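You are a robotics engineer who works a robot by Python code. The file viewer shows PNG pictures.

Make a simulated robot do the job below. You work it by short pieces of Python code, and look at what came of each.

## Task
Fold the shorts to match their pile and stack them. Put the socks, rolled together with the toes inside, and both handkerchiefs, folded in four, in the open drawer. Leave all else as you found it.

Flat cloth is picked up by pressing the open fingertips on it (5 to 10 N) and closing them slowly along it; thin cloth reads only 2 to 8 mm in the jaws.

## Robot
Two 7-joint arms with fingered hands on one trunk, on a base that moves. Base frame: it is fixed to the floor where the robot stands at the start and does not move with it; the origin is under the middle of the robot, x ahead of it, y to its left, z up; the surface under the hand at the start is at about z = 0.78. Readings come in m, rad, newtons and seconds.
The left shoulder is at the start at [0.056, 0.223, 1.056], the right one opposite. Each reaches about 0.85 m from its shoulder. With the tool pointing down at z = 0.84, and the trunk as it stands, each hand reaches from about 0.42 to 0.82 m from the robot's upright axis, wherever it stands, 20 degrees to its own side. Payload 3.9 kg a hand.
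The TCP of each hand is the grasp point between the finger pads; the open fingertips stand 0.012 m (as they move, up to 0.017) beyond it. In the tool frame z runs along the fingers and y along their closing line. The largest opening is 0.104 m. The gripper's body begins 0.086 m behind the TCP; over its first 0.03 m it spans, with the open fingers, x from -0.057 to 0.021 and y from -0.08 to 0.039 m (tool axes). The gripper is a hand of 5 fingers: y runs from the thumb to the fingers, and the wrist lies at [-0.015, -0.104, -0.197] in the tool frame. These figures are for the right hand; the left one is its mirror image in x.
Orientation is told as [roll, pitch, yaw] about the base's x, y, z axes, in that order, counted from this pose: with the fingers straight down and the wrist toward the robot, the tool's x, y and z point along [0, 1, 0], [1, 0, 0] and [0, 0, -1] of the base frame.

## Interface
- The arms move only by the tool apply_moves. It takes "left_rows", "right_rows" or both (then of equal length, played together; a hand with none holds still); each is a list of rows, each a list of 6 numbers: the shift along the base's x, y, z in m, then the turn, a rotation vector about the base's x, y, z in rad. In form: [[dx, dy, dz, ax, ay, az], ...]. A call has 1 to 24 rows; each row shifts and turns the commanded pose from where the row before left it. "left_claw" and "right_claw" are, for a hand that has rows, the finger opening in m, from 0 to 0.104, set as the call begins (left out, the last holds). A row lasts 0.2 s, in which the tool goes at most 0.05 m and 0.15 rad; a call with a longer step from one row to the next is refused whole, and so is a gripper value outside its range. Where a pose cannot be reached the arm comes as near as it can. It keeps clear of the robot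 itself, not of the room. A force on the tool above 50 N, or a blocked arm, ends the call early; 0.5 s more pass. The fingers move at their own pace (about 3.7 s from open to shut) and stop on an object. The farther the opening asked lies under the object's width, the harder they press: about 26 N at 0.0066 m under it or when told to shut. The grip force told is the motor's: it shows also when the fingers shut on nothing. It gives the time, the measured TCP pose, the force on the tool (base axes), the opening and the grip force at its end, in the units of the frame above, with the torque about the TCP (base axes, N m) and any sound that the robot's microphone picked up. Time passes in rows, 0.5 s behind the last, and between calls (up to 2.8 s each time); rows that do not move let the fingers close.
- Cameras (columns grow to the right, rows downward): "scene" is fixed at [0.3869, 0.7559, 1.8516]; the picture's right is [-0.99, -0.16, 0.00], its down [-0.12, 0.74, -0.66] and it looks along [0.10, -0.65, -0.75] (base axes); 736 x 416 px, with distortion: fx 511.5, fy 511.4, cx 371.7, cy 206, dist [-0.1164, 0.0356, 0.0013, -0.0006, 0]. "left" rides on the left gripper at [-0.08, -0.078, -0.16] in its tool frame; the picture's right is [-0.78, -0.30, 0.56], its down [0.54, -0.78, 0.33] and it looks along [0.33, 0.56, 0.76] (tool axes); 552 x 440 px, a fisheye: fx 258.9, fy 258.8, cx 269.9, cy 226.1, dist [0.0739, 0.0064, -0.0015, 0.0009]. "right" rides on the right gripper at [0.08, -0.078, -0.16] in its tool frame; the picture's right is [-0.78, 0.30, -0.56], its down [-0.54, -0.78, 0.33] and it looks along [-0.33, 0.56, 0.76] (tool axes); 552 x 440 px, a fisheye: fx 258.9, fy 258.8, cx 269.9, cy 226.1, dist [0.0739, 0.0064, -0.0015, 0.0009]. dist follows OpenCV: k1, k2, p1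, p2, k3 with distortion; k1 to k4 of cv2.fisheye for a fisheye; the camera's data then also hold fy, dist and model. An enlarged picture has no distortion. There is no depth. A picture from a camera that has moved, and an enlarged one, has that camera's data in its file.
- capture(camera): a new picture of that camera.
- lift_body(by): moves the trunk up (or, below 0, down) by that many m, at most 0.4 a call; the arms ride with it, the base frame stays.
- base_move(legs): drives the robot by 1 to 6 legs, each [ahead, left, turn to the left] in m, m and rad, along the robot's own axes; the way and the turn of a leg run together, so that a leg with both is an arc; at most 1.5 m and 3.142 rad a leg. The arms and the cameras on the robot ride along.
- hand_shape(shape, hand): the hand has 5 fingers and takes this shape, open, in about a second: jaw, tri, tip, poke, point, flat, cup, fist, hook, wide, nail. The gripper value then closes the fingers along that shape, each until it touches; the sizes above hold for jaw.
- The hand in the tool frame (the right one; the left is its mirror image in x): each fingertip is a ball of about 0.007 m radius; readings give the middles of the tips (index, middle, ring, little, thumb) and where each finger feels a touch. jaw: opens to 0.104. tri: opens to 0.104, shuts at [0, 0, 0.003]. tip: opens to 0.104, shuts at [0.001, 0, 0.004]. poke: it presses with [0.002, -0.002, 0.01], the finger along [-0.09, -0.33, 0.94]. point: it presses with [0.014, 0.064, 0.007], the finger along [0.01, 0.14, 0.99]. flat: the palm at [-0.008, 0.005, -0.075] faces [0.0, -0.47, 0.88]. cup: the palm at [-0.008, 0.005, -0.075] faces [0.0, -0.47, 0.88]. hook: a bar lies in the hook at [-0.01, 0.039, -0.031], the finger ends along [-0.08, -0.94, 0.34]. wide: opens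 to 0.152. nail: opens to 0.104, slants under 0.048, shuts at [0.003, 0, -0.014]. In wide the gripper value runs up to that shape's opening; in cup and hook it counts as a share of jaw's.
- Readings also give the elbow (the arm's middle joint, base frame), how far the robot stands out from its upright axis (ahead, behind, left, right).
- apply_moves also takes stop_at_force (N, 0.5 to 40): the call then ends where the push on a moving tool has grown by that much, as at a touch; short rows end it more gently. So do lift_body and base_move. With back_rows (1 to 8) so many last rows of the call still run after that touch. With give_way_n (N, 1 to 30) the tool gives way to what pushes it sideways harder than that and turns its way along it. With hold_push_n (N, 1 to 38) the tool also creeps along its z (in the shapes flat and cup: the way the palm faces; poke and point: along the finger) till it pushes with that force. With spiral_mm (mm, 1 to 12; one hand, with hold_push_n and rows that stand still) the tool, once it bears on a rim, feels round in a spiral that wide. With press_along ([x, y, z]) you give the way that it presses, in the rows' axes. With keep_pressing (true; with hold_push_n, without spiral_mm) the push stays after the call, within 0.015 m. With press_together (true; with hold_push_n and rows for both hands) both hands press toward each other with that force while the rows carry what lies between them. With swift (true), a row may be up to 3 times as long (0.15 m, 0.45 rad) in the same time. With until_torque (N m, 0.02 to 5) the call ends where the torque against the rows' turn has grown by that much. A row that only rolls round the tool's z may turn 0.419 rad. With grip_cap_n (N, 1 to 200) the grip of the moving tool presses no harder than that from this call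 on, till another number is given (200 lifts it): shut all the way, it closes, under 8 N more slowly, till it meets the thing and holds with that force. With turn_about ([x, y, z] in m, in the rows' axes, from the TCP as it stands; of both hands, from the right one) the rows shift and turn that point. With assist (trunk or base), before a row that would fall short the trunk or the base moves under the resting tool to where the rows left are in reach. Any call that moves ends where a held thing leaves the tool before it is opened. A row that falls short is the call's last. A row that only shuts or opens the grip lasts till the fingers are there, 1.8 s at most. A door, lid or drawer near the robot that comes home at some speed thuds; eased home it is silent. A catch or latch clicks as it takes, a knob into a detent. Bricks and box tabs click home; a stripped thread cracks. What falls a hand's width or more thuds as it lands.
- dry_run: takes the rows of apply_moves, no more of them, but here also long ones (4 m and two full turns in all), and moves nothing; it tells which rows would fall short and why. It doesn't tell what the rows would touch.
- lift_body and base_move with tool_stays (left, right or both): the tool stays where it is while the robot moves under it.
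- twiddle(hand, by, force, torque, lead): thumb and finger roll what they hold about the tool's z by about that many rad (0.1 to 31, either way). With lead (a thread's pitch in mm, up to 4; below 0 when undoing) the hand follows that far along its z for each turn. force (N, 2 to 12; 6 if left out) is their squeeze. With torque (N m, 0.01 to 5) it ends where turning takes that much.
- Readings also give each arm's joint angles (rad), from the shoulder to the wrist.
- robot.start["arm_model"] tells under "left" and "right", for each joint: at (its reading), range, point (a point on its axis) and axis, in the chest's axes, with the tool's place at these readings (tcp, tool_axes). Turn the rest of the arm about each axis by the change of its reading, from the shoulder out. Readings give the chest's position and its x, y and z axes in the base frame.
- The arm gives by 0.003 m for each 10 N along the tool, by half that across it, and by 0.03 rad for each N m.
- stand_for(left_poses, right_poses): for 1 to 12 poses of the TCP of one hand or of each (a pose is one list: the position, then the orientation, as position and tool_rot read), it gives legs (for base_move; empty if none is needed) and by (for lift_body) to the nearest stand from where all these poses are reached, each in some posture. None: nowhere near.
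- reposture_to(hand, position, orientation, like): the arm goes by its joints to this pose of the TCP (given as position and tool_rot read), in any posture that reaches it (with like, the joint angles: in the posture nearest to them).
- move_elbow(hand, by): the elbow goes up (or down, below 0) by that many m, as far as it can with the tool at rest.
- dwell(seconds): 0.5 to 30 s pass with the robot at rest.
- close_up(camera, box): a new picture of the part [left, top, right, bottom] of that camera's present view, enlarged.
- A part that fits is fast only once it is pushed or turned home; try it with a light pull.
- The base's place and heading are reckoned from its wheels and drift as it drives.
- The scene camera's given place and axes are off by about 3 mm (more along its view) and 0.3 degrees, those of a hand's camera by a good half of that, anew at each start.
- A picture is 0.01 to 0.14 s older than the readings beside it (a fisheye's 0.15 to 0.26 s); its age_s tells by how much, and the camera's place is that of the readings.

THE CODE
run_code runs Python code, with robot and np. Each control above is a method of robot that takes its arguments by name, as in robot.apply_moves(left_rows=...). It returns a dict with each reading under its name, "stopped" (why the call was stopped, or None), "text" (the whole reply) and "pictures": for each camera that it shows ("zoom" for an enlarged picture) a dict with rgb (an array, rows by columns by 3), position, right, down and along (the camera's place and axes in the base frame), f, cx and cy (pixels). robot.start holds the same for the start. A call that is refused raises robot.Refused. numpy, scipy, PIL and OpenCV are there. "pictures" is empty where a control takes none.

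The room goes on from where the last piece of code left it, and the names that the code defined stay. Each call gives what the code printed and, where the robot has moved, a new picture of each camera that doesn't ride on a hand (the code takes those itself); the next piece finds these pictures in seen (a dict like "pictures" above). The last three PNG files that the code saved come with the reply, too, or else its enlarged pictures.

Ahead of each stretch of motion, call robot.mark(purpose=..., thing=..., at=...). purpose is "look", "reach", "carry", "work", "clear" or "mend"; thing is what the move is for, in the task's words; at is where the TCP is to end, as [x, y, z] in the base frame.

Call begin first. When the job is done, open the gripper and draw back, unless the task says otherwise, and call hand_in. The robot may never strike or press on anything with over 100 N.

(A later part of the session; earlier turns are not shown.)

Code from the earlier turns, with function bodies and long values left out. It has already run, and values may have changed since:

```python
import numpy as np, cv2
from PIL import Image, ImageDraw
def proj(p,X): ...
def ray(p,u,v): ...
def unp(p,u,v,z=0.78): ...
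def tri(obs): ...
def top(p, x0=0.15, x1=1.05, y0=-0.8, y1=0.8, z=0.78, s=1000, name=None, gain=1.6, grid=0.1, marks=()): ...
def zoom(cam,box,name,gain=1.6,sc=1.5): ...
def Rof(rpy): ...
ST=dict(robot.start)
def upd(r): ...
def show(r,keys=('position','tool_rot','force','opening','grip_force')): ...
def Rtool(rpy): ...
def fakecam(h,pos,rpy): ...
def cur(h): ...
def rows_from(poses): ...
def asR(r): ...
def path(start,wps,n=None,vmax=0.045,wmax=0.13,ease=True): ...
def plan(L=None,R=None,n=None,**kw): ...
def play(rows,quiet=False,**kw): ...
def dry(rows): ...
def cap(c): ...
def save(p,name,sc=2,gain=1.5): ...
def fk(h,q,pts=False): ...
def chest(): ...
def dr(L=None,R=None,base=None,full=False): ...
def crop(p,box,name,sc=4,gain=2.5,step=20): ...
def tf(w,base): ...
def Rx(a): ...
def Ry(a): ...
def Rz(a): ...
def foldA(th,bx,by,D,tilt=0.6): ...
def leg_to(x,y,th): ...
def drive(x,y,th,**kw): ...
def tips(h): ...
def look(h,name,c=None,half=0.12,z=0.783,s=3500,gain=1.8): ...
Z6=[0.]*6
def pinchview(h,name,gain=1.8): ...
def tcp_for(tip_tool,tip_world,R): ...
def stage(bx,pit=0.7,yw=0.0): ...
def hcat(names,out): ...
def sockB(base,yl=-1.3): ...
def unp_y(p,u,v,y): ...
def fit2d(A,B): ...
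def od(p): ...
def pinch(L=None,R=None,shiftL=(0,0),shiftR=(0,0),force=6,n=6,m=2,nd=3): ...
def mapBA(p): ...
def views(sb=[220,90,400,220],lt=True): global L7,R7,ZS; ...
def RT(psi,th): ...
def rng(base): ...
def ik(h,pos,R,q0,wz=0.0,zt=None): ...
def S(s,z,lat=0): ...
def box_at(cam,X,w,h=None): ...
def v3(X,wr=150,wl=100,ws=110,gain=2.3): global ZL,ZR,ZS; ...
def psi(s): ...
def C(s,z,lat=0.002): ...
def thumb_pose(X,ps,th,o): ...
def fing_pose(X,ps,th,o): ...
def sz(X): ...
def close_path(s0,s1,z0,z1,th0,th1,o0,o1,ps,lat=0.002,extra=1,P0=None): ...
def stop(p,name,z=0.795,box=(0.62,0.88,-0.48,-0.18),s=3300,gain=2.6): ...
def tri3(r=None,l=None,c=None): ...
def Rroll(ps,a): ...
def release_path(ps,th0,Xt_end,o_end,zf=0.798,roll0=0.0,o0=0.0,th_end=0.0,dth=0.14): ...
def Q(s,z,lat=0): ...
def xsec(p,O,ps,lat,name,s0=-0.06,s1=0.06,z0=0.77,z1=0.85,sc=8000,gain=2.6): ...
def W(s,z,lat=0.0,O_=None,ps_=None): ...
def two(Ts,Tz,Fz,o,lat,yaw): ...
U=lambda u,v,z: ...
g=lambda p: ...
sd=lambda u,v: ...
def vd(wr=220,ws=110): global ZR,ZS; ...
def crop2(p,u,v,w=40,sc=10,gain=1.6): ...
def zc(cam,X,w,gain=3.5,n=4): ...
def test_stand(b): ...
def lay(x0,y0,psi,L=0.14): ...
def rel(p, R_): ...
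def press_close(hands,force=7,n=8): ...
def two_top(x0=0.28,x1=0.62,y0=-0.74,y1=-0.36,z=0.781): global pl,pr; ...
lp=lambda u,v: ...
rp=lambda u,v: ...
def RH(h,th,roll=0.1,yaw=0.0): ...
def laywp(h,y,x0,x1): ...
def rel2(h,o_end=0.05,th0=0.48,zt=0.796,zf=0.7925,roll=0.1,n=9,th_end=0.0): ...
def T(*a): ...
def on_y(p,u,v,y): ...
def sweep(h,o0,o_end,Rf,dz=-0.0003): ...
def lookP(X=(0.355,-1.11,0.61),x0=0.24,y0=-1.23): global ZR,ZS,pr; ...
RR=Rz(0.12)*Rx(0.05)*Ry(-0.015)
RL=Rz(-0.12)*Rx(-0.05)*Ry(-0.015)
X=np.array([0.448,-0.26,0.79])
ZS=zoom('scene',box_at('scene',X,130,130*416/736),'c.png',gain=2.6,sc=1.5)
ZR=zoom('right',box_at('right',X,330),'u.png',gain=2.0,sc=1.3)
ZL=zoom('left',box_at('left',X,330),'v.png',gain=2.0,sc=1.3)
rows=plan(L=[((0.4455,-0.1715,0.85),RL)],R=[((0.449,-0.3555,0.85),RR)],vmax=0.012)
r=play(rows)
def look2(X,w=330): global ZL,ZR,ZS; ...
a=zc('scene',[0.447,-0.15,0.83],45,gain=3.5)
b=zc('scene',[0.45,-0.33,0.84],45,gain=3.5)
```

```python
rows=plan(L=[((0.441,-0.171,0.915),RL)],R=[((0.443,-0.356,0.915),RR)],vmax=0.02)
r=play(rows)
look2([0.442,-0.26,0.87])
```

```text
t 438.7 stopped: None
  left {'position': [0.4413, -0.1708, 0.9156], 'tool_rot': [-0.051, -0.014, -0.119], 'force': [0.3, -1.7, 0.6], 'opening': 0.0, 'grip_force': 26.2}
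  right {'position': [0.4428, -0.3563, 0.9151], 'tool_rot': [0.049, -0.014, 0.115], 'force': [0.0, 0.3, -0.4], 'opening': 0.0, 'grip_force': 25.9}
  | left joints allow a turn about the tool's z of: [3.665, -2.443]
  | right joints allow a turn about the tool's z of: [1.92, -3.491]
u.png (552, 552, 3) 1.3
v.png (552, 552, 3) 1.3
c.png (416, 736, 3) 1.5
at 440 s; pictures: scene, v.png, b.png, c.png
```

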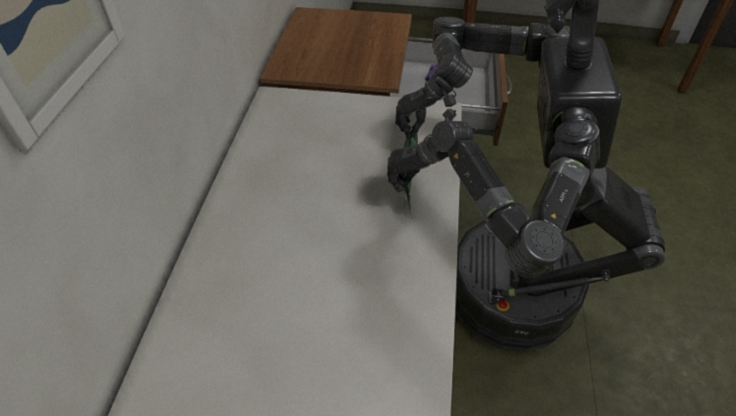

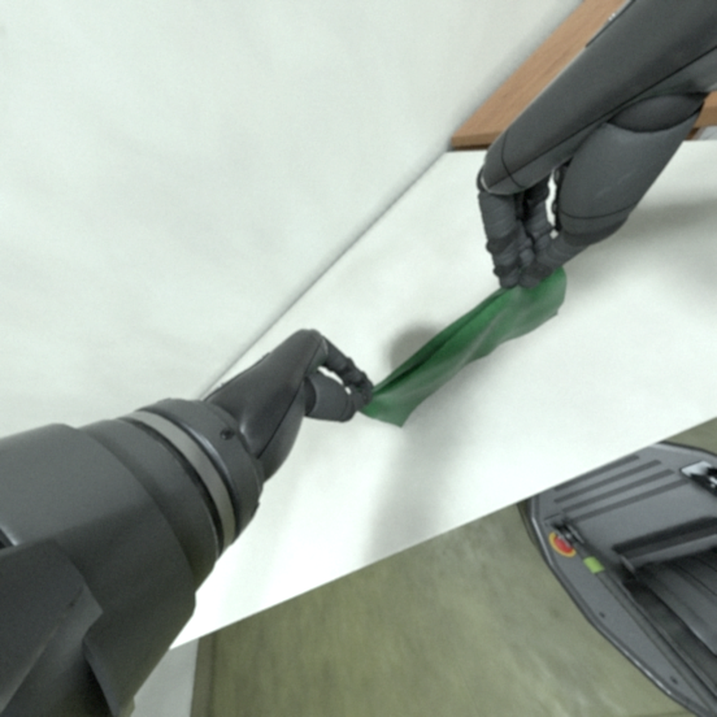

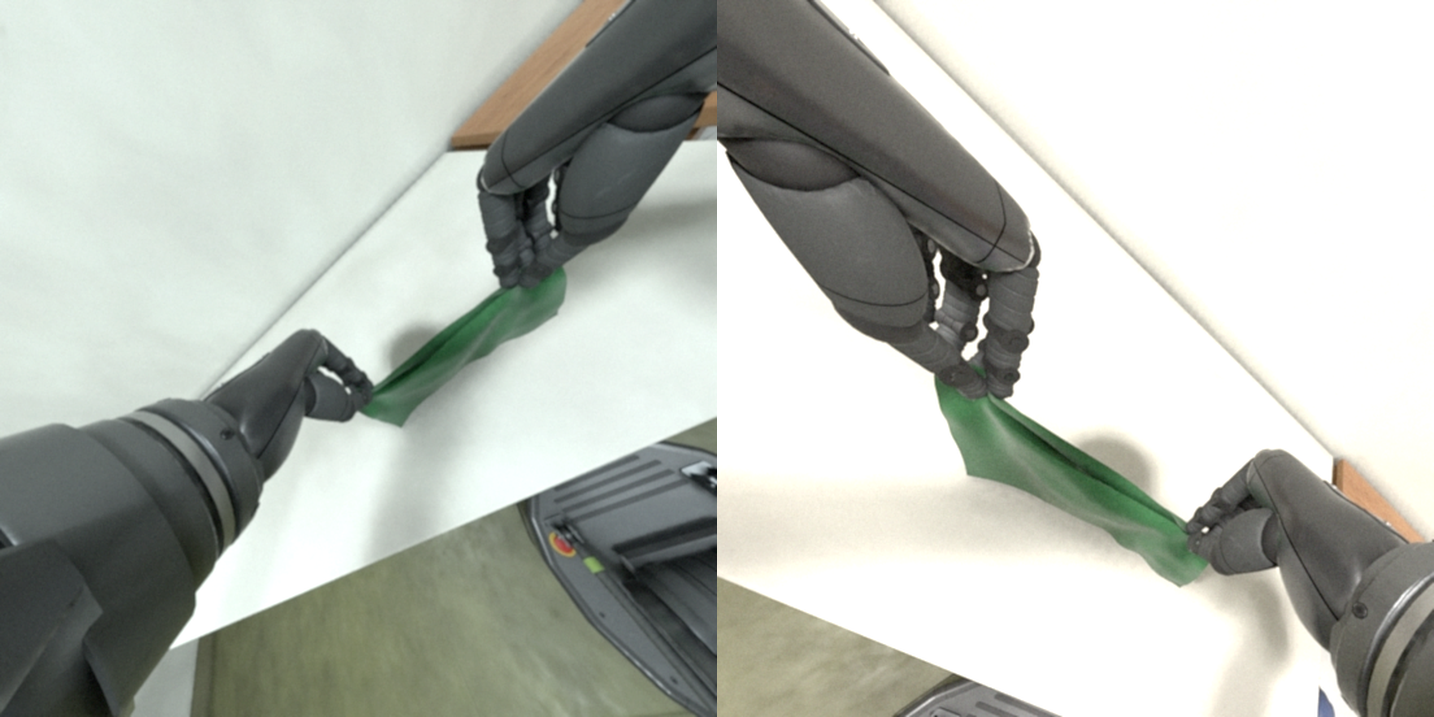

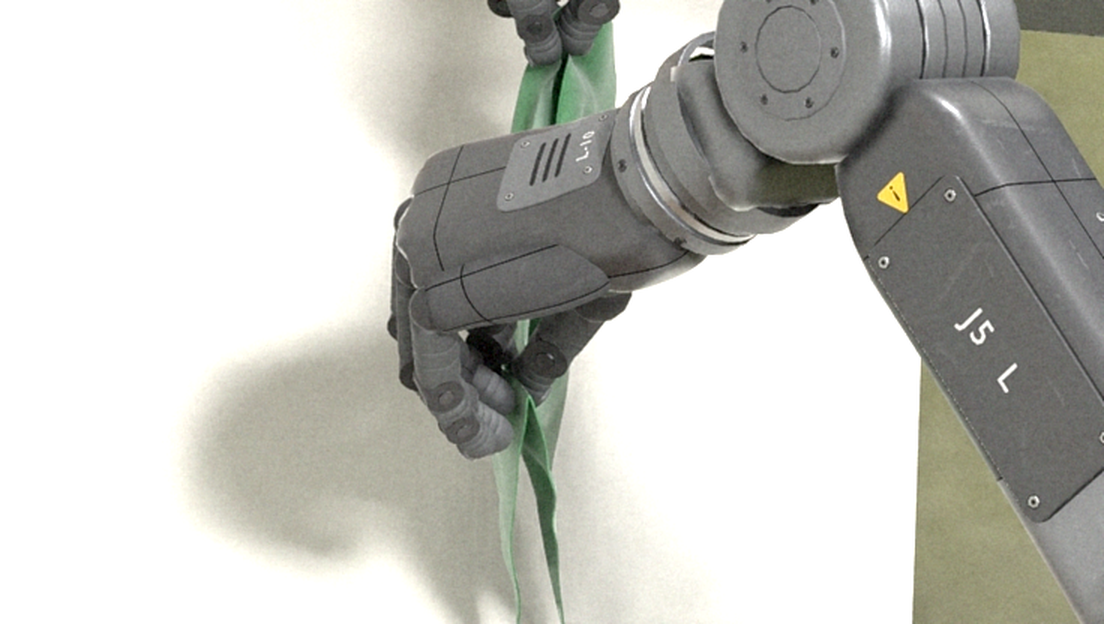

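```python
robot.mark(purpose='work',thing='green handkerchief (lay the first fold down)',at=[0.555,-0.356,0.80])
rows=plan(L=laywp('left',-0.171,0.442,0.557),R=laywp('right',-0.356,0.442,0.557),vmax=0.016); t=dry(rows)
if 'every row' in t:
    r=play(rows); print(tips('left'),tips('right'))
    look2([0.52,-0.26,0.79])
    two_top(x0=0.38,x1=0.66,y0=-0.43,y1=-0.09)
    Image.open('b.png').save('b.png'); Image.open('c.png').save('c.png')
```

```text
12 rows: every row is in reach
t 442.7 stopped: None
  left {'position': [0.5565, -0.1709, 0.7993], 'tool_rot': [-0.107, 0.476, -0.054], 'force': [-0.1, -1.1, 1.5], 'opening': 0.0, 'grip_force': 25.7}
  right {'position': [0.5563, -0.3564, 0.8006], 'tool_rot': [0.11, 0.48, 0.051], 'force': [-0.8, -0.1, 0.2], 'opening': 0.0, 'grip_force': 25.7}
  | left joints allow a turn about the tool's z of: [1.222, -1.745]
  | right joints allow a turn about the tool's z of: [0.524, -1.222]
[[ 0.55757484 -0.17917069  0.79373669]
 [ 0.55704532 -0.16215045  0.79311146]
 [ 0.55614359 -0.14321007  0.79680185]
 [ 0.56427189 -0.12811633  0.8048548 ]
 [ 0.55052255 -0.17154461  0.80066548]] [[ 0.55666683 -0.35021311  0.79692879]
 [ 0.55540642 -0.36967443  0.79455425]
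 [ 0.555698   -0.38405531  0.79673717]
 [ 0.56293686 -0.3993023   0.80674858]
 [ 0.54851738 -0.35749632  0.80050528]]
u.png (552, 552, 3) 1.3
v.png (552, 552, 3) 1.3
c.png (416, 736, 3) 1.5
at 443 s; pictures: scene, a.png, b.png, c.png
```

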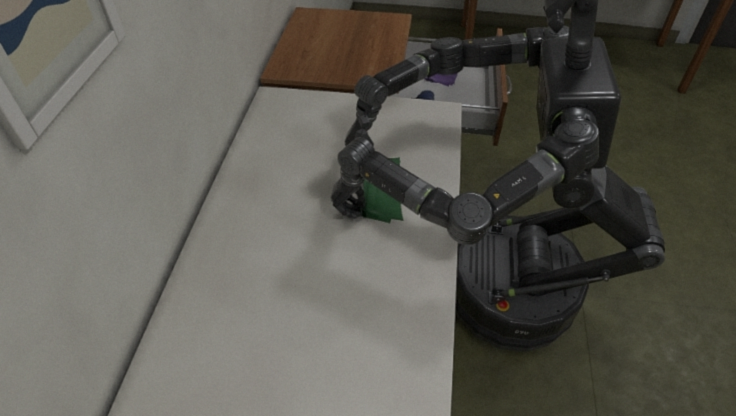

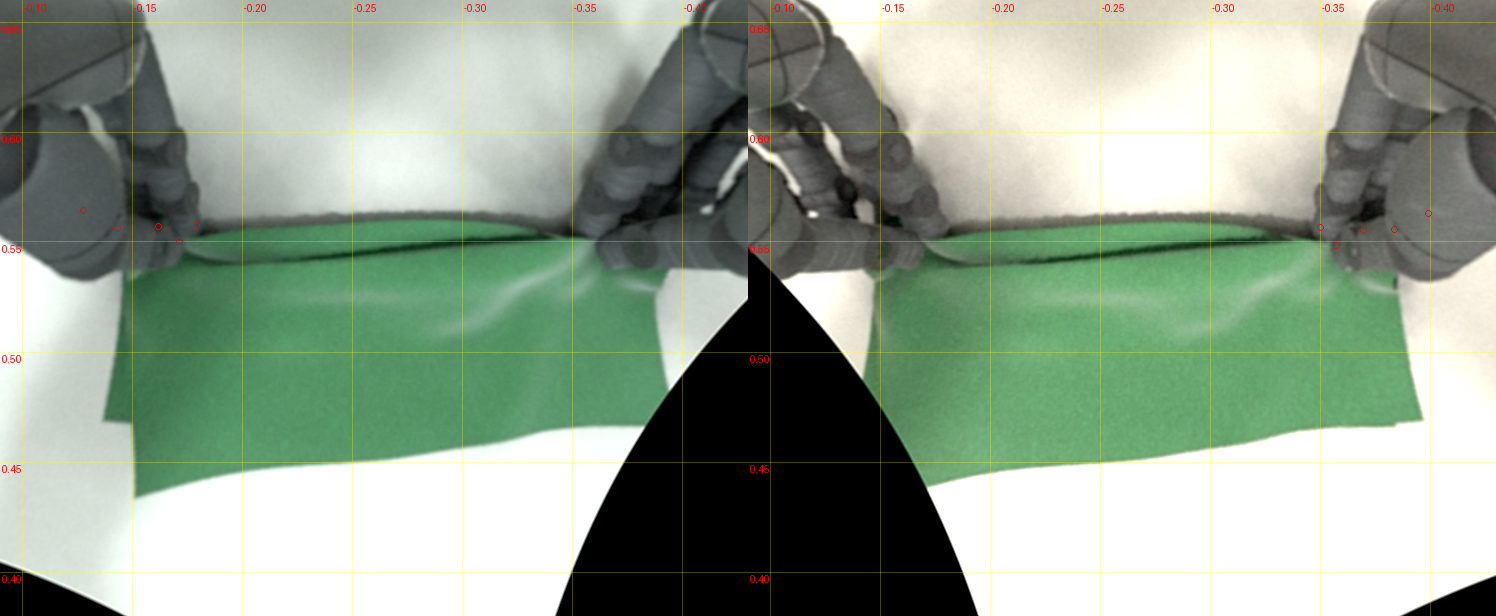

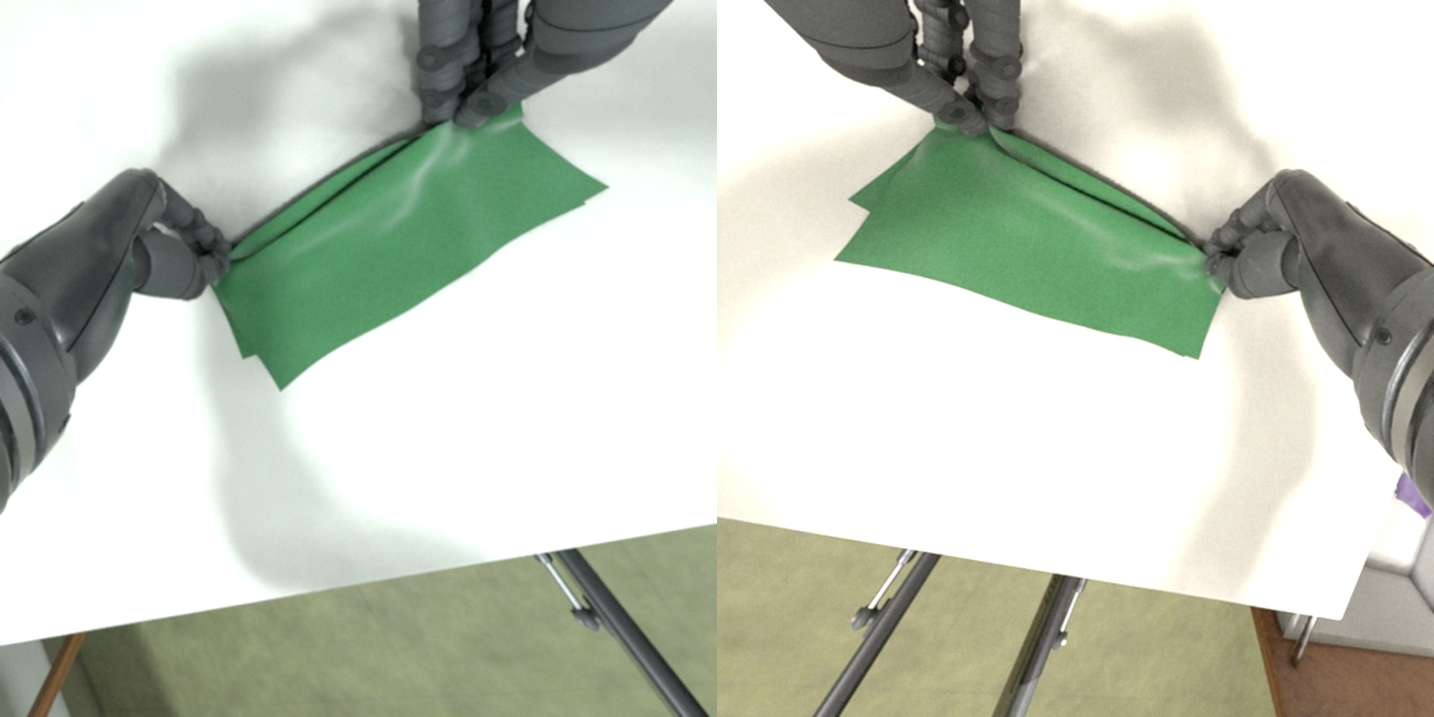

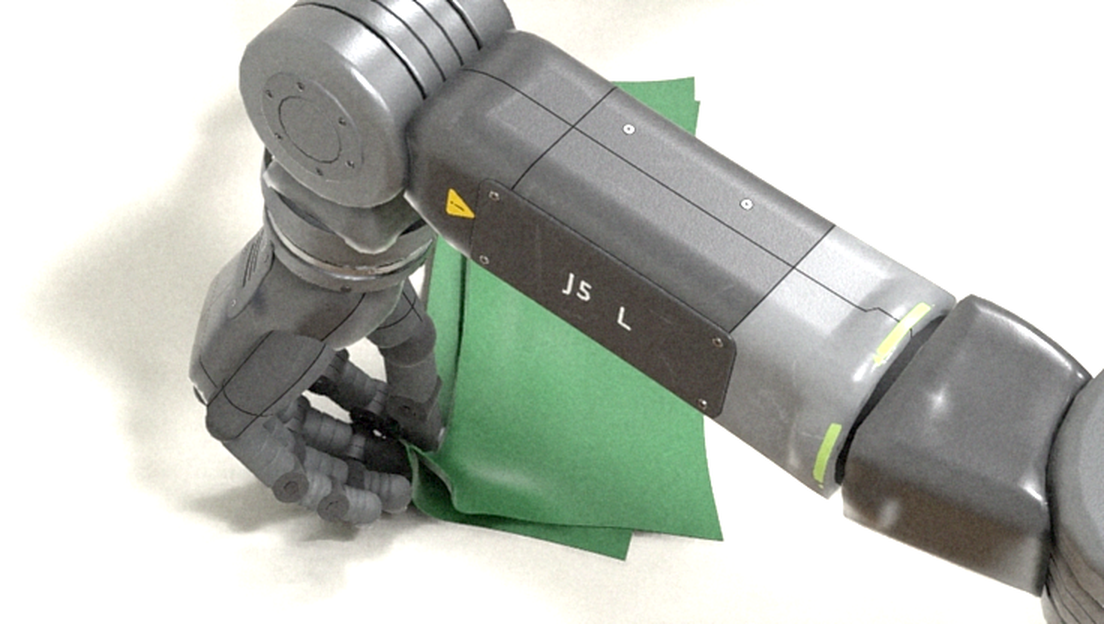

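```python
rows={'left_rows':rel2('left'),'right_rows':rel2('right')}; t=dry(rows)
if 'every row' in t:
    r=play(rows,left_claw=0.05,right_claw=0.05); print(tips('left'),tips('right'))
    look2([0.52,-0.26,0.79])
    two_top(x0=0.38,x1=0.66,y0=-0.43,y1=-0.09)
    Image.open('b.png').save('b.png'); Image.open('c.png').save('c.png')
```

```text
9 rows: every row is in reach
t 445.1 stopped: None
  left {'position': [0.5833, -0.1713, 0.7996], 'tool_rot': [-0.103, 0.005, 0.0], 'force': [0.4, -0.9, 0.8], 'opening': 0.051, 'grip_force': 0.1}
  right {'position': [0.5812, -0.3575, 0.799], 'tool_rot': [0.105, 0.0, 0.0], 'force': [0.0, -0.9, -0.2], 'opening': 0.05, 'grip_force': 0.0}
  | left joints allow a turn about the tool's z of: [1.92, -2.443]
  | right joints allow a turn about the tool's z of: [1.047, -1.745]
[[ 0.61458361 -0.17826601  0.79624281]
 [ 0.61627529 -0.16124636  0.79457561]
 [ 0.61548411 -0.14327002  0.79634063]
 [ 0.61863715 -0.12829906  0.80694198]
 [ 0.5494848  -0.17122086  0.79664434]] [[ 0.6133     -0.35044911  0.79602259]
 [ 0.6133     -0.36746542  0.79432983]
 [ 0.6132     -0.38530387  0.7956676 ]
 [ 0.6161     -0.40096074  0.80588291]
 [ 0.5475     -0.35769331  0.79606357]]
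u.png (552, 552, 3) 1.3
v.png (552, 552, 3) 1.3
c.png (416, 736, 3) 1.5
at 445 s; pictures: scene, a.png, b.png, c.png
```

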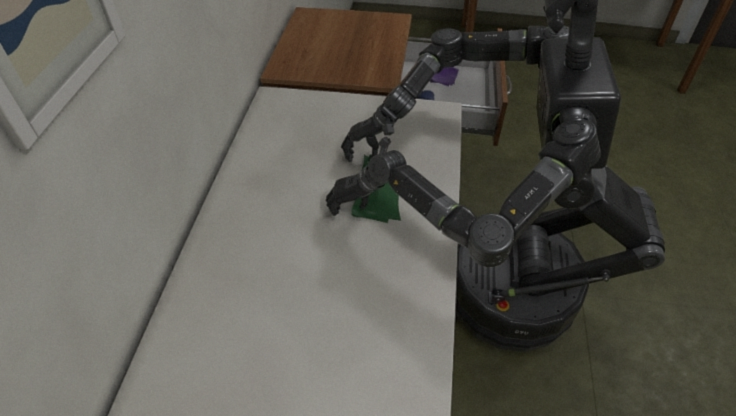

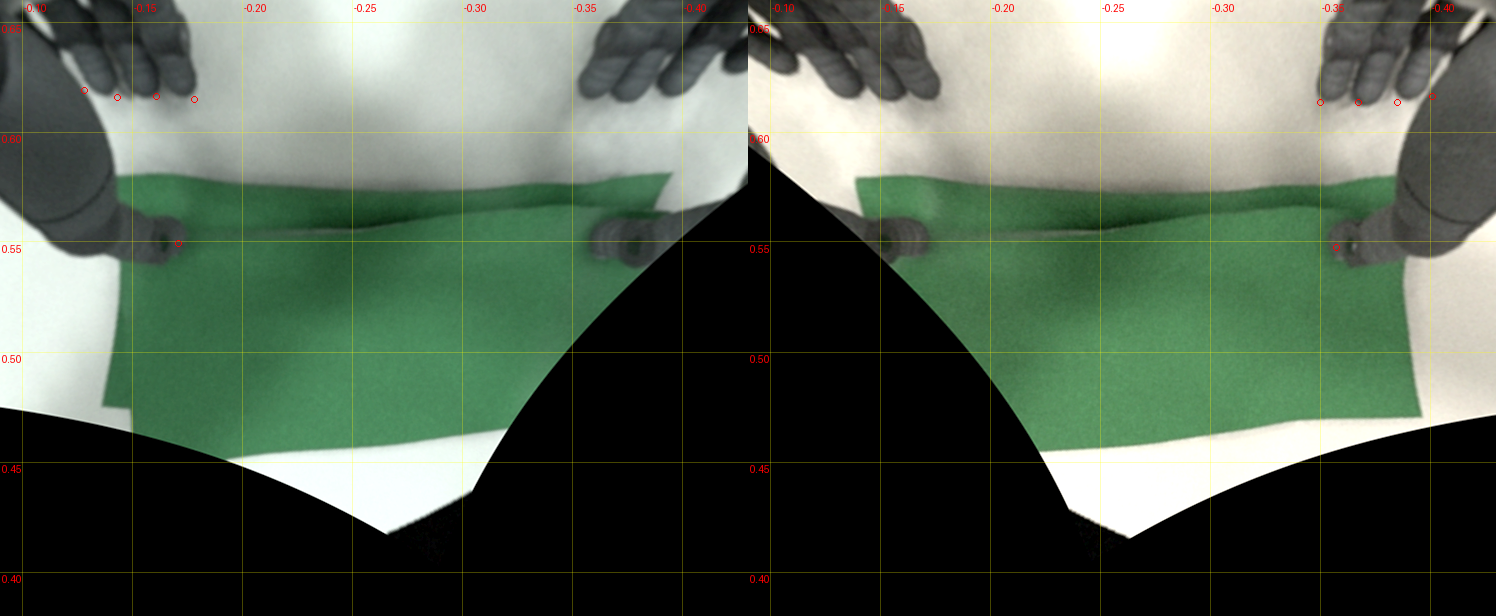

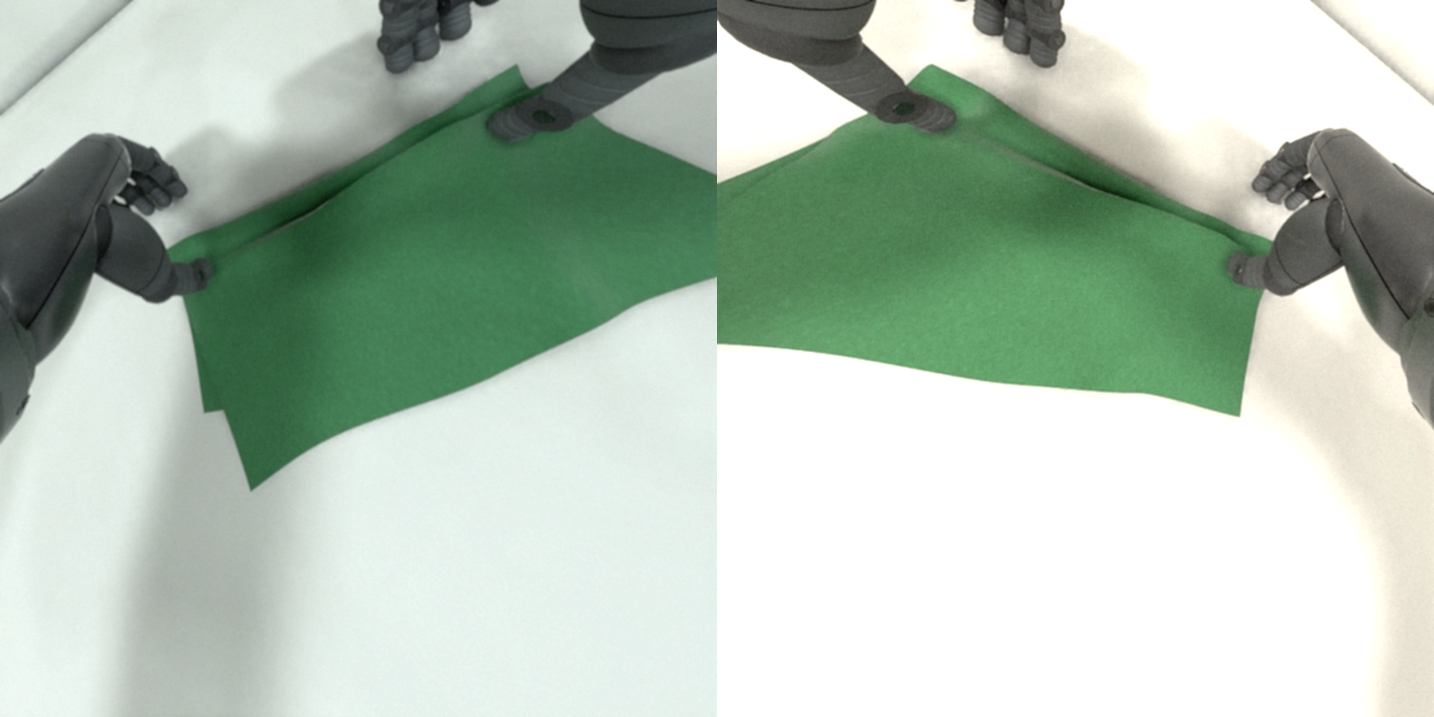

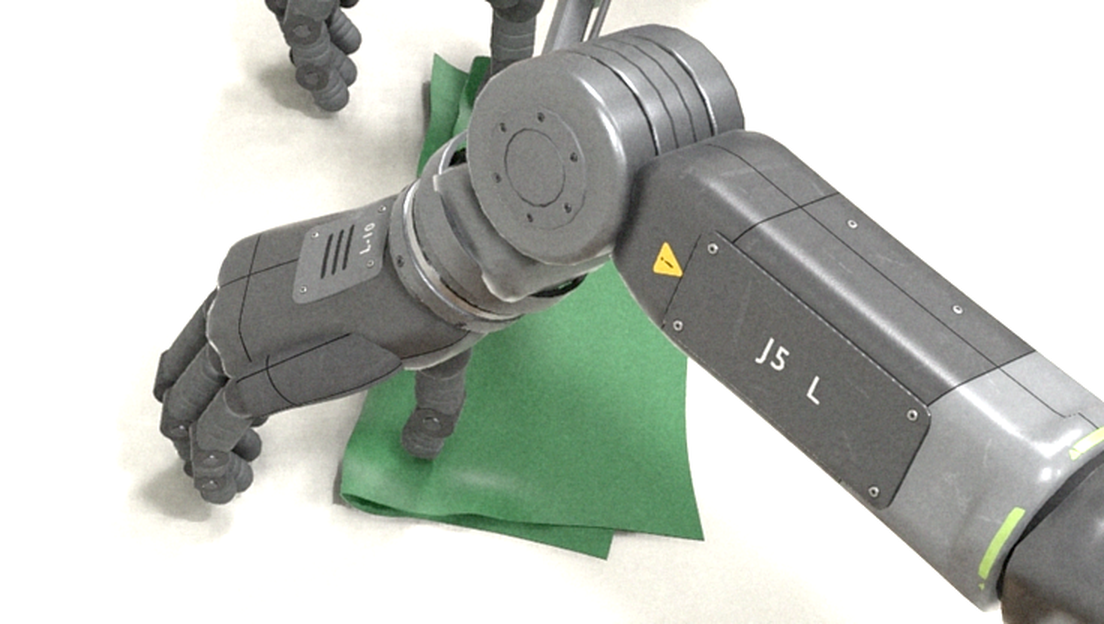

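```python
RL1=Rz(-0.30)*Rx(-0.02)*Ry(-0.018); RR1=Rz(0.0)*Rx(0.03)*Ry(-0.018)
oT=[0,-(0.065/2+0.0075),0.003]
PL=tcp_for(oT,np.array([0.483,-0.1415,0.799]),RL1); PR=tcp_for(oT,np.array([0.492,-0.363,0.799]),RR1); print(PL,PR)
Lw=[((0.578,-0.17,0.822),RH('left',0,0.08,0.05)),(PL+[0.008,0,0.02],RL1),(PL,RL1)]
Rw_=[((0.578,-0.358,0.822),RH('right',0,0.08)),(PR+[0.008,0,0.02],RR1),(PR,RR1)]
rows=plan(L=Lw,R=Rw_,vmax=0.018); t=dry(rows)
if 'every row' in t:
    robot.mark(purpose='work',thing='green handkerchief (even the fold)',at=[float(v) for v in PR])
    r=play(rows,left_claw=0.065,right_claw=0.065); print(tips('left'),tips('right'))
    look2([0.52,-0.26,0.79])
    two_top(x0=0.40,x1=0.64,y0=-0.43,y1=-0.09)
    Image.open('b.png').save('b.png'); Image.open('c.png').save('c.png')
```

```text
[ 0.52117767 -0.15323187  0.80271873] [ 0.53193952 -0.36311157  0.8027178 ]
7 rows: every row is in reach
t 447.1 stopped: None
  left {'position': [0.5206, -0.1532, 0.8019], 'tool_rot': [-0.019, -0.021, -0.298], 'force': [0.7, -0.6, 0.8], 'opening': 0.0634, 'grip_force': 0.1}
  right {'position': [0.5325, -0.3639, 0.8022], 'tool_rot': [0.024, -0.021, 0.002], 'force': [-0.1, -0.2, -0.3], 'opening': 0.0647, 'grip_force': 0.1}
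  | left joints allow a turn about the tool's z of: [3.142, -2.618]
  | right joints allow a turn about the tool's z of: [1.396, -2.269]
[[ 0.55659513 -0.17113572  0.79875665]
 [ 0.5616714  -0.15428474  0.7985202 ]
 [ 0.56746342 -0.13849754  0.80322198]
 [ 0.57383475 -0.12412474  0.81416907]
 [ 0.48238822 -0.14027189  0.79783015]] [[ 0.57124658 -0.35734274  0.79976792]
 [ 0.57229067 -0.37503559  0.79936425]
 [ 0.5727645  -0.39230892  0.80226041]
 [ 0.57415095 -0.4069876   0.81384246]
 [ 0.4926738  -0.36390526  0.79826374]]
u.png (552, 552, 3) 1.3
v.png (552, 552, 3) 1.3
c.png (416, 736, 3) 1.5
at 447 s; pictures: scene, a.png, b.png, c.png
```

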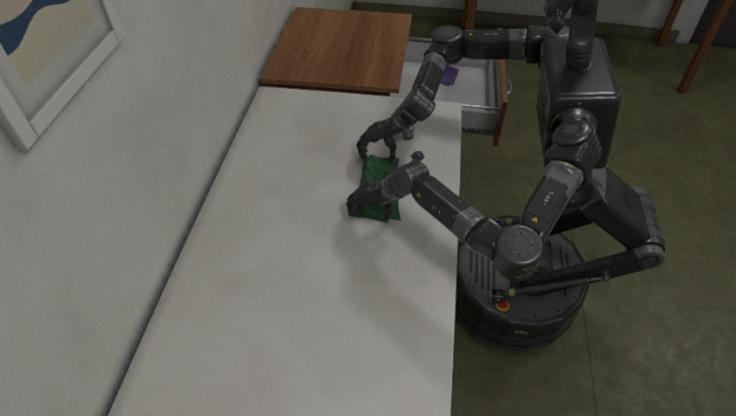

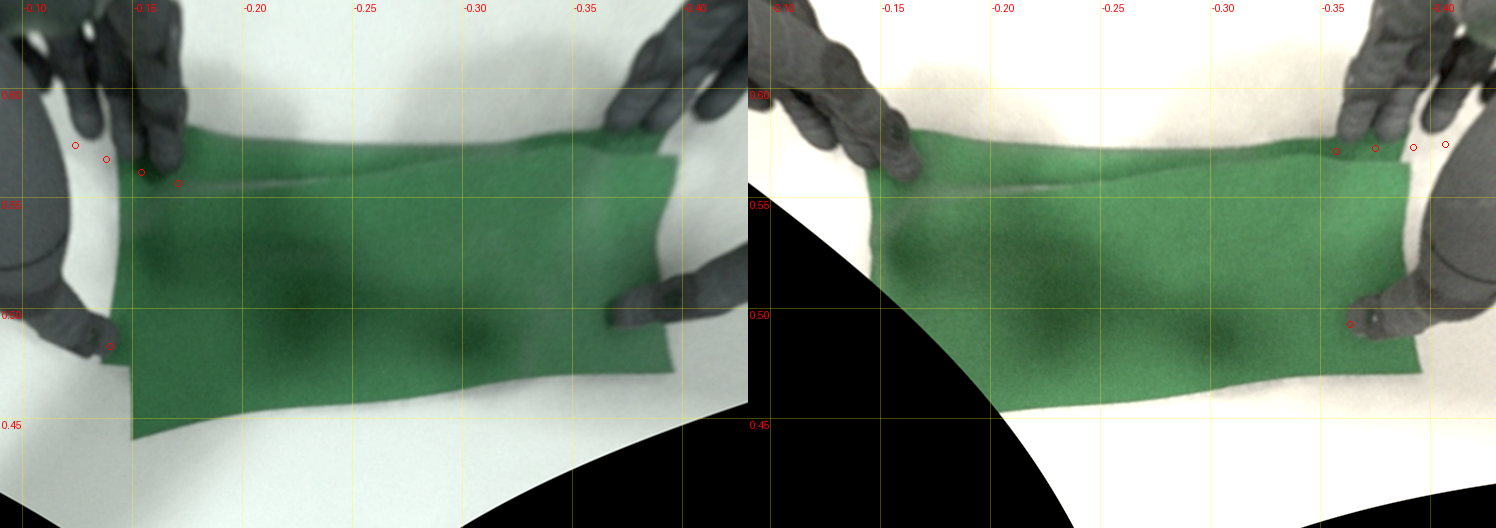

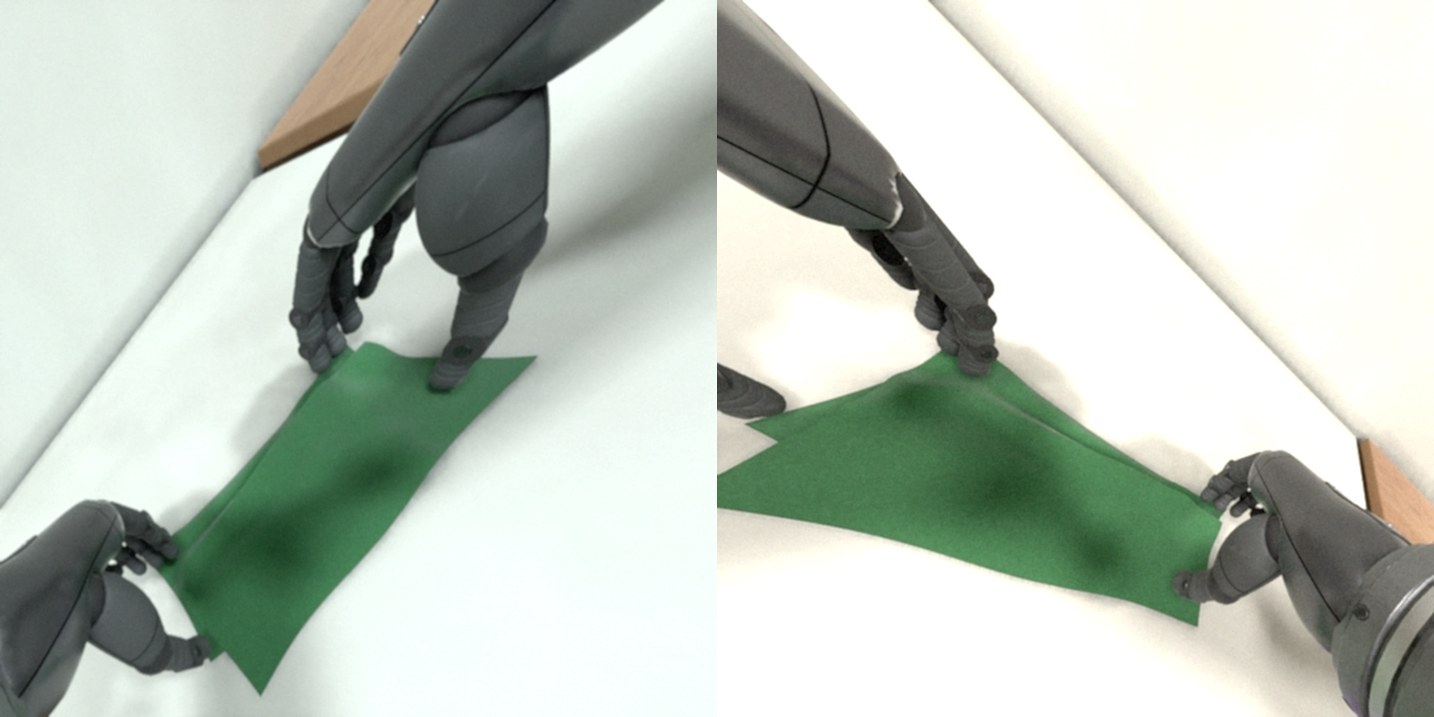

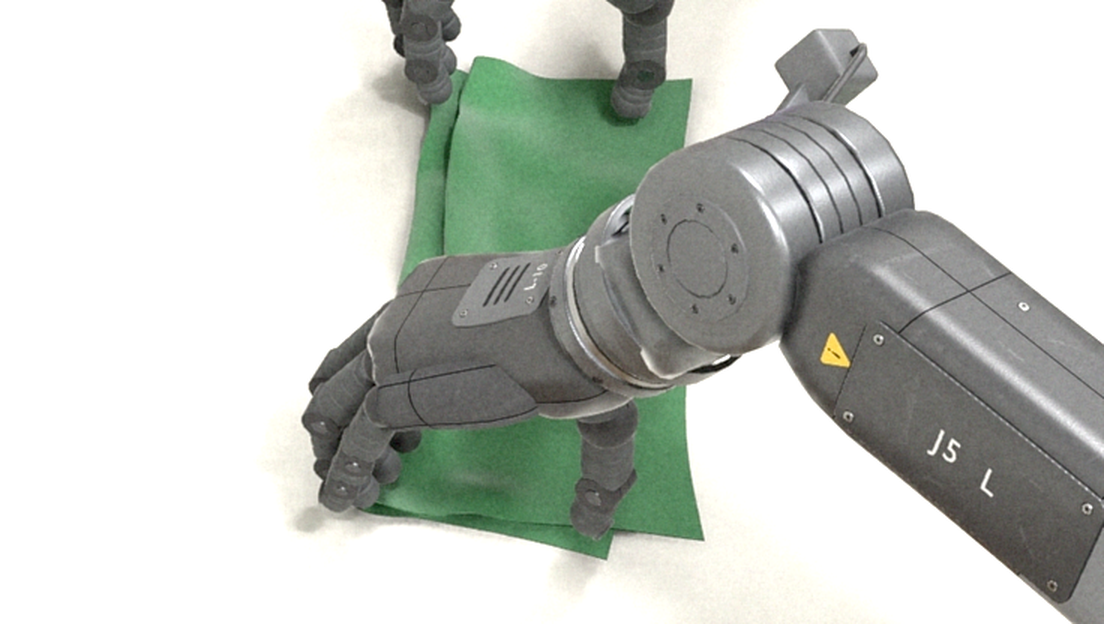

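```python
rows=plan(L=[((0.5208,-0.154,0.7965),RL1)],R=[((0.5315,-0.3635,0.7965),RR1)],n=2); r=play(rows,quiet=True)
r=upd(robot.apply_moves(left_rows=[Z6]*4,right_rows=[Z6]*4,hold_push_n=6)); show(r); print(tips('left'),tips('right'))
def sweep2(h,o_end,Rf,n):
    o0=ST[f'{h}_opening']; X0=tips(h)[4].copy(); poses=[cur(h)]; loc0=np.array(ST[f'{h}_fingertips'][4]); z0=cur(h)[0][2]
    for k in range(1,n+1):
        o=min(o_end,o0+0.0056*k); R=Rf((o-o0)/(o_end-o0))*poses[0][1]
        P=tcp_for([loc0[0],loc0[1]-(o-o0)/2,loc0[2]],X0,R); P[2]=z0
        poses.append((P,R))
    return rows_from(poses)
rl=sweep2('left',0.10,lambda f:Rz(0.09*f),7); rr=sweep2('right',0.092,lambda f:Rz(0),7)
print(np.round(rl,4),np.round(rr,4))
r=upd(robot.apply_moves(left_rows=rl,right_rows=rr,left_claw=0.10,right_claw=0.092,hold_push_n=6)); show(r); print(tips('left'),tips('right'))
look2([0.52,-0.26,0.79])
two_top(x0=0.40,x1=0.64,y0=-0.43,y1=-0.09)
Image.open('b.png').save('b.png'); Image.open('c.png').save('c.png')
```

```text
t 448.9 stopped: None
  left {'position': [0.522, -0.1543, 0.7923], 'tool_rot': [-0.019, -0.023, -0.297], 'force': [0.7, -0.8, 6.6], 'opening': 0.0634, 'grip_force': 0.0}
  right {'position': [0.5319, -0.3625, 0.7929], 'tool_rot': [0.035, -0.019, 0.0], 'force': [0.5, -0.4, 6.6], 'opening': 0.0647, 'grip_force': 0.1}
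  | left joints allow a turn about the tool's z of: [3.142, -2.618]
  | right joints allow a turn about the tool's z of: [1.396, -2.269]
[[ 0.55801898 -0.17220153  0.789236  ]
 [ 0.56307886 -0.15534562  0.78899937]
 [ 0.56884609 -0.13954988  0.79370294]
 [ 0.57518211 -0.12516431  0.80465375]
 [ 0.48310612 -0.14224892  0.78825926]] [[ 0.57065332 -0.35598494  0.79046187]
 [ 0.5716649  -0.3736741   0.7898616 ]
 [ 0.57211359 -0.39097905  0.79256672]
 [ 0.57349693 -0.40578664  0.80398387]
 [ 0.49206606 -0.36239152  0.7890444 ]]
[[ 0.0028 -0.0002  0.      0.     -0.      0.0138]
 [ 0.0029 -0.0002  0.     -0.     -0.      0.0138]
 [ 0.0029 -0.0001  0.      0.      0.      0.0138]
 [ 0.0029 -0.      0.      0.      0.      0.0138]
 [ 0.0029  0.0001  0.     -0.     -0.      0.0138]
 [ 0.0029  0.0001  0.     -0.      0.      0.0138]
 [ 0.0016  0.0001  0.      0.     -0.      0.0074]] [[0.0028 0.     0.     0.     0.     0.    ]
 [0.0028 0.     0.     0.     0.     0.    ]
 [0.0028 0.     0.     0.     0.     0.    ]
 [0.0028 0.     0.     0.     0.     0.    ]
 [0.0024 0.     0.     0.     0.     0.    ]
 [0.     0.     0.     0.     0.     0.    ]
 [0.     0.     0.     0.     0.     0.    ]]
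t 450.9 stopped: None
  left {'position': [0.54, -0.1549, 0.7907], 'tool_rot': [-0.019, -0.021, -0.216], 'force': [-1.0, -1.0, 6.4], 'opening': 0.0935, 'grip_force': 0.0}
  right {'position': [0.5432, -0.3613, 0.7933], 'tool_rot': [0.039, -0.009, 0.002], 'force': [-2.8, -0.7, 12.1], 'opening': 0.0878, 'grip_force': 0.0}
  | left joints allow a turn about the tool's z of: [2.967, -2.618]
  | right joints allow a turn about the tool's z of: [1.222, -2.094]
[[ 0.59456685 -0.17339391  0.78832226]
 [ 0.59633257 -0.15607881  0.78765178]
 [ 0.60261537 -0.1394011   0.78947123]
 [ 0.60285194 -0.12381616  0.80892357]
 [ 0.4835983  -0.14257474  0.78688733]] [[ 0.58363679 -0.35499363  0.78800225]
 [ 0.59136148 -0.3721315   0.78910349]
 [ 0.59056142 -0.3881848   0.792673  ]
 [ 0.59126418 -0.40506368  0.80723252]
 [ 0.49874614 -0.3622049   0.78816428]]
u.png (552, 552, 3) 1.3
v.png (552, 552, 3) 1.3
c.png (416, 736, 3) 1.5
at 456 s; pictures: scene, a.png, b.png, c.png
```

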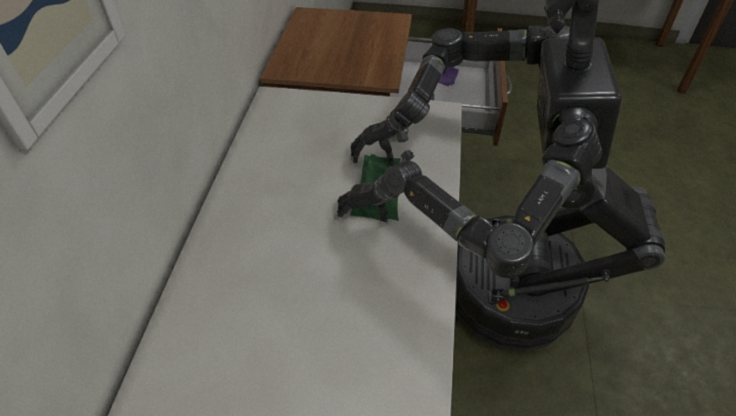

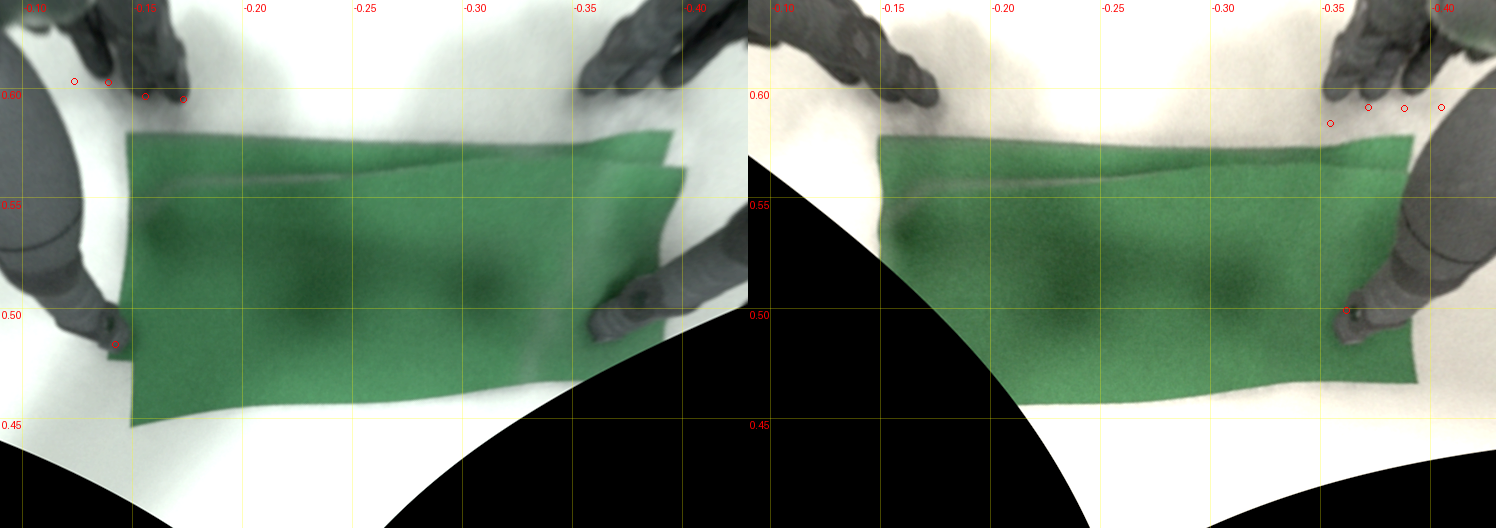

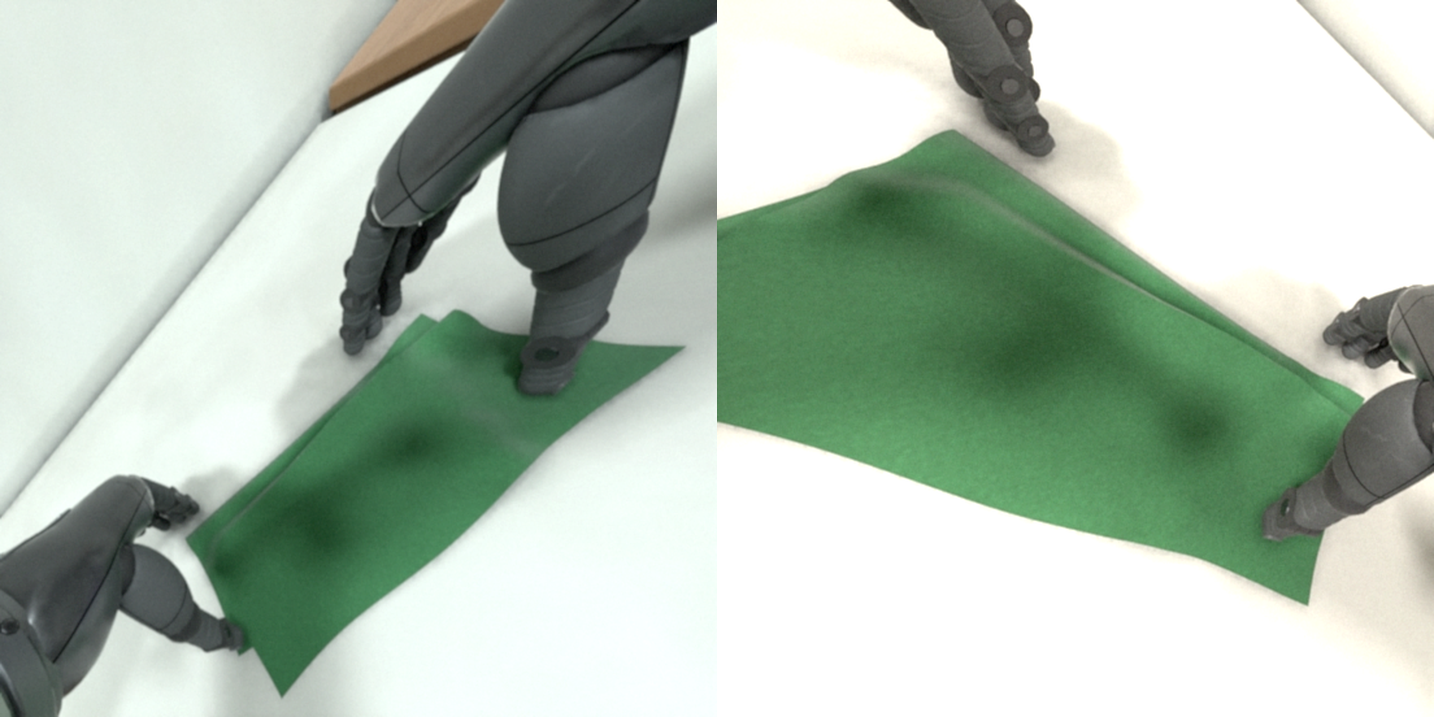

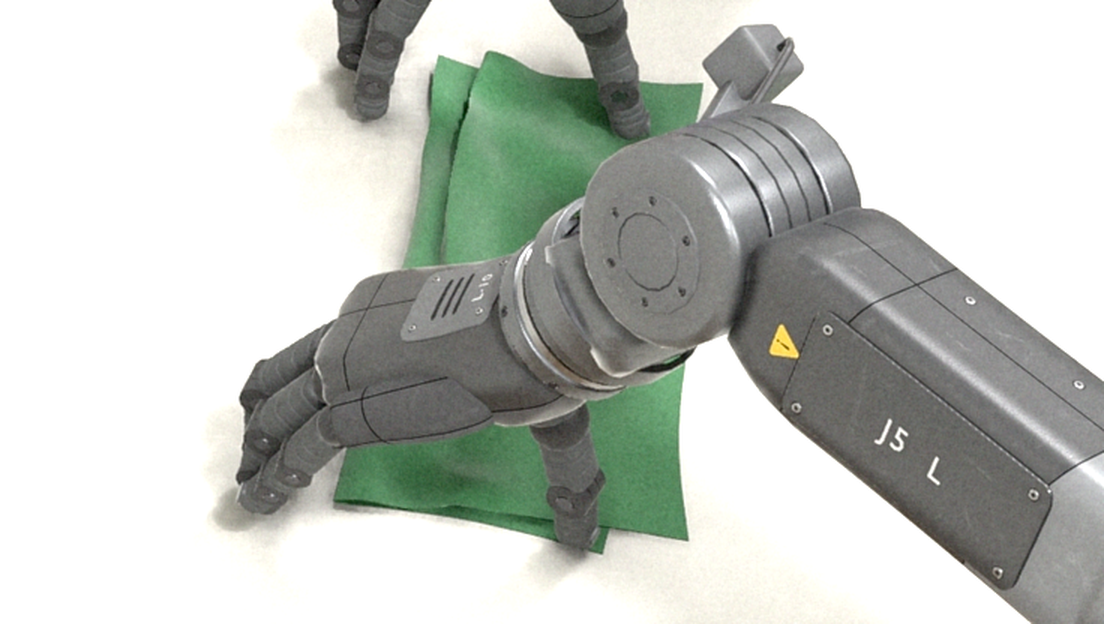

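```python
robot.mark(purpose='mend',thing='green handkerchief (match the edges)',at=[0.50,-0.153,0.793])
RL2=Rz(-0.576)*Rx(-0.02)*Ry(-0.02)
oT=[0,-(0.022/2+0.0075),0.0025]
PL=tcp_for(oT,np.array([0.4835,-0.143,0.797]),RL2); print(PL)
rows=plan(L=[((0.538,-0.155,0.815),Rz(-0.23)*Ry(-0.02))],n=3); r=play(rows,quiet=True,left_claw=0.104)
rows=plan(L=[(PL+[0.012,0,0.02],Rz(-0.45)*Ry(-0.02)),(PL+[0,0,0.008],RL2)],n=13); t=dry(rows)
r=play(rows,left_claw=0.022); print(tips('left'))
look2([0.52,-0.24,0.79])
two_top(x0=0.40,x1=0.64,y0=-0.43,y1=-0.09)
Image.open('b.png').save('b.png'); Image.open('c.png').save('c.png')
```

```text
[ 0.49900121 -0.15299909  0.7998689 ]
13 rows: every row is in reach
t 460.8 stopped: None
  left {'position': [0.4992, -0.1528, 0.8074], 'tool_rot': [-0.017, -0.023, -0.572], 'force': [0.7, -0.7, 0.8], 'opening': 0.0225, 'grip_force': 0.0}
  right {'position': [0.5451, -0.3618, 0.7916], 'tool_rot': [0.037, -0.012, 0.002], 'force': [0.4, -0.6, 7.4], 'opening': 0.0924, 'grip_force': 0.0}
  | left joints allow a turn about the tool's z of: [2.967, -2.793]
[[ 0.51108107 -0.16850113  0.80373874]
 [ 0.52083851 -0.15408778  0.80365215]
 [ 0.53004159 -0.13984942  0.80666589]
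 [ 0.53862741 -0.12763369  0.81943145]
 [ 0.48340088 -0.14292306  0.80417448]]
u.png (552, 552, 3) 1.3
v.png (552, 552, 3) 1.3
c.png (416, 736, 3) 1.5
at 461 s; pictures: scene, a.png, b.png, c.png
```

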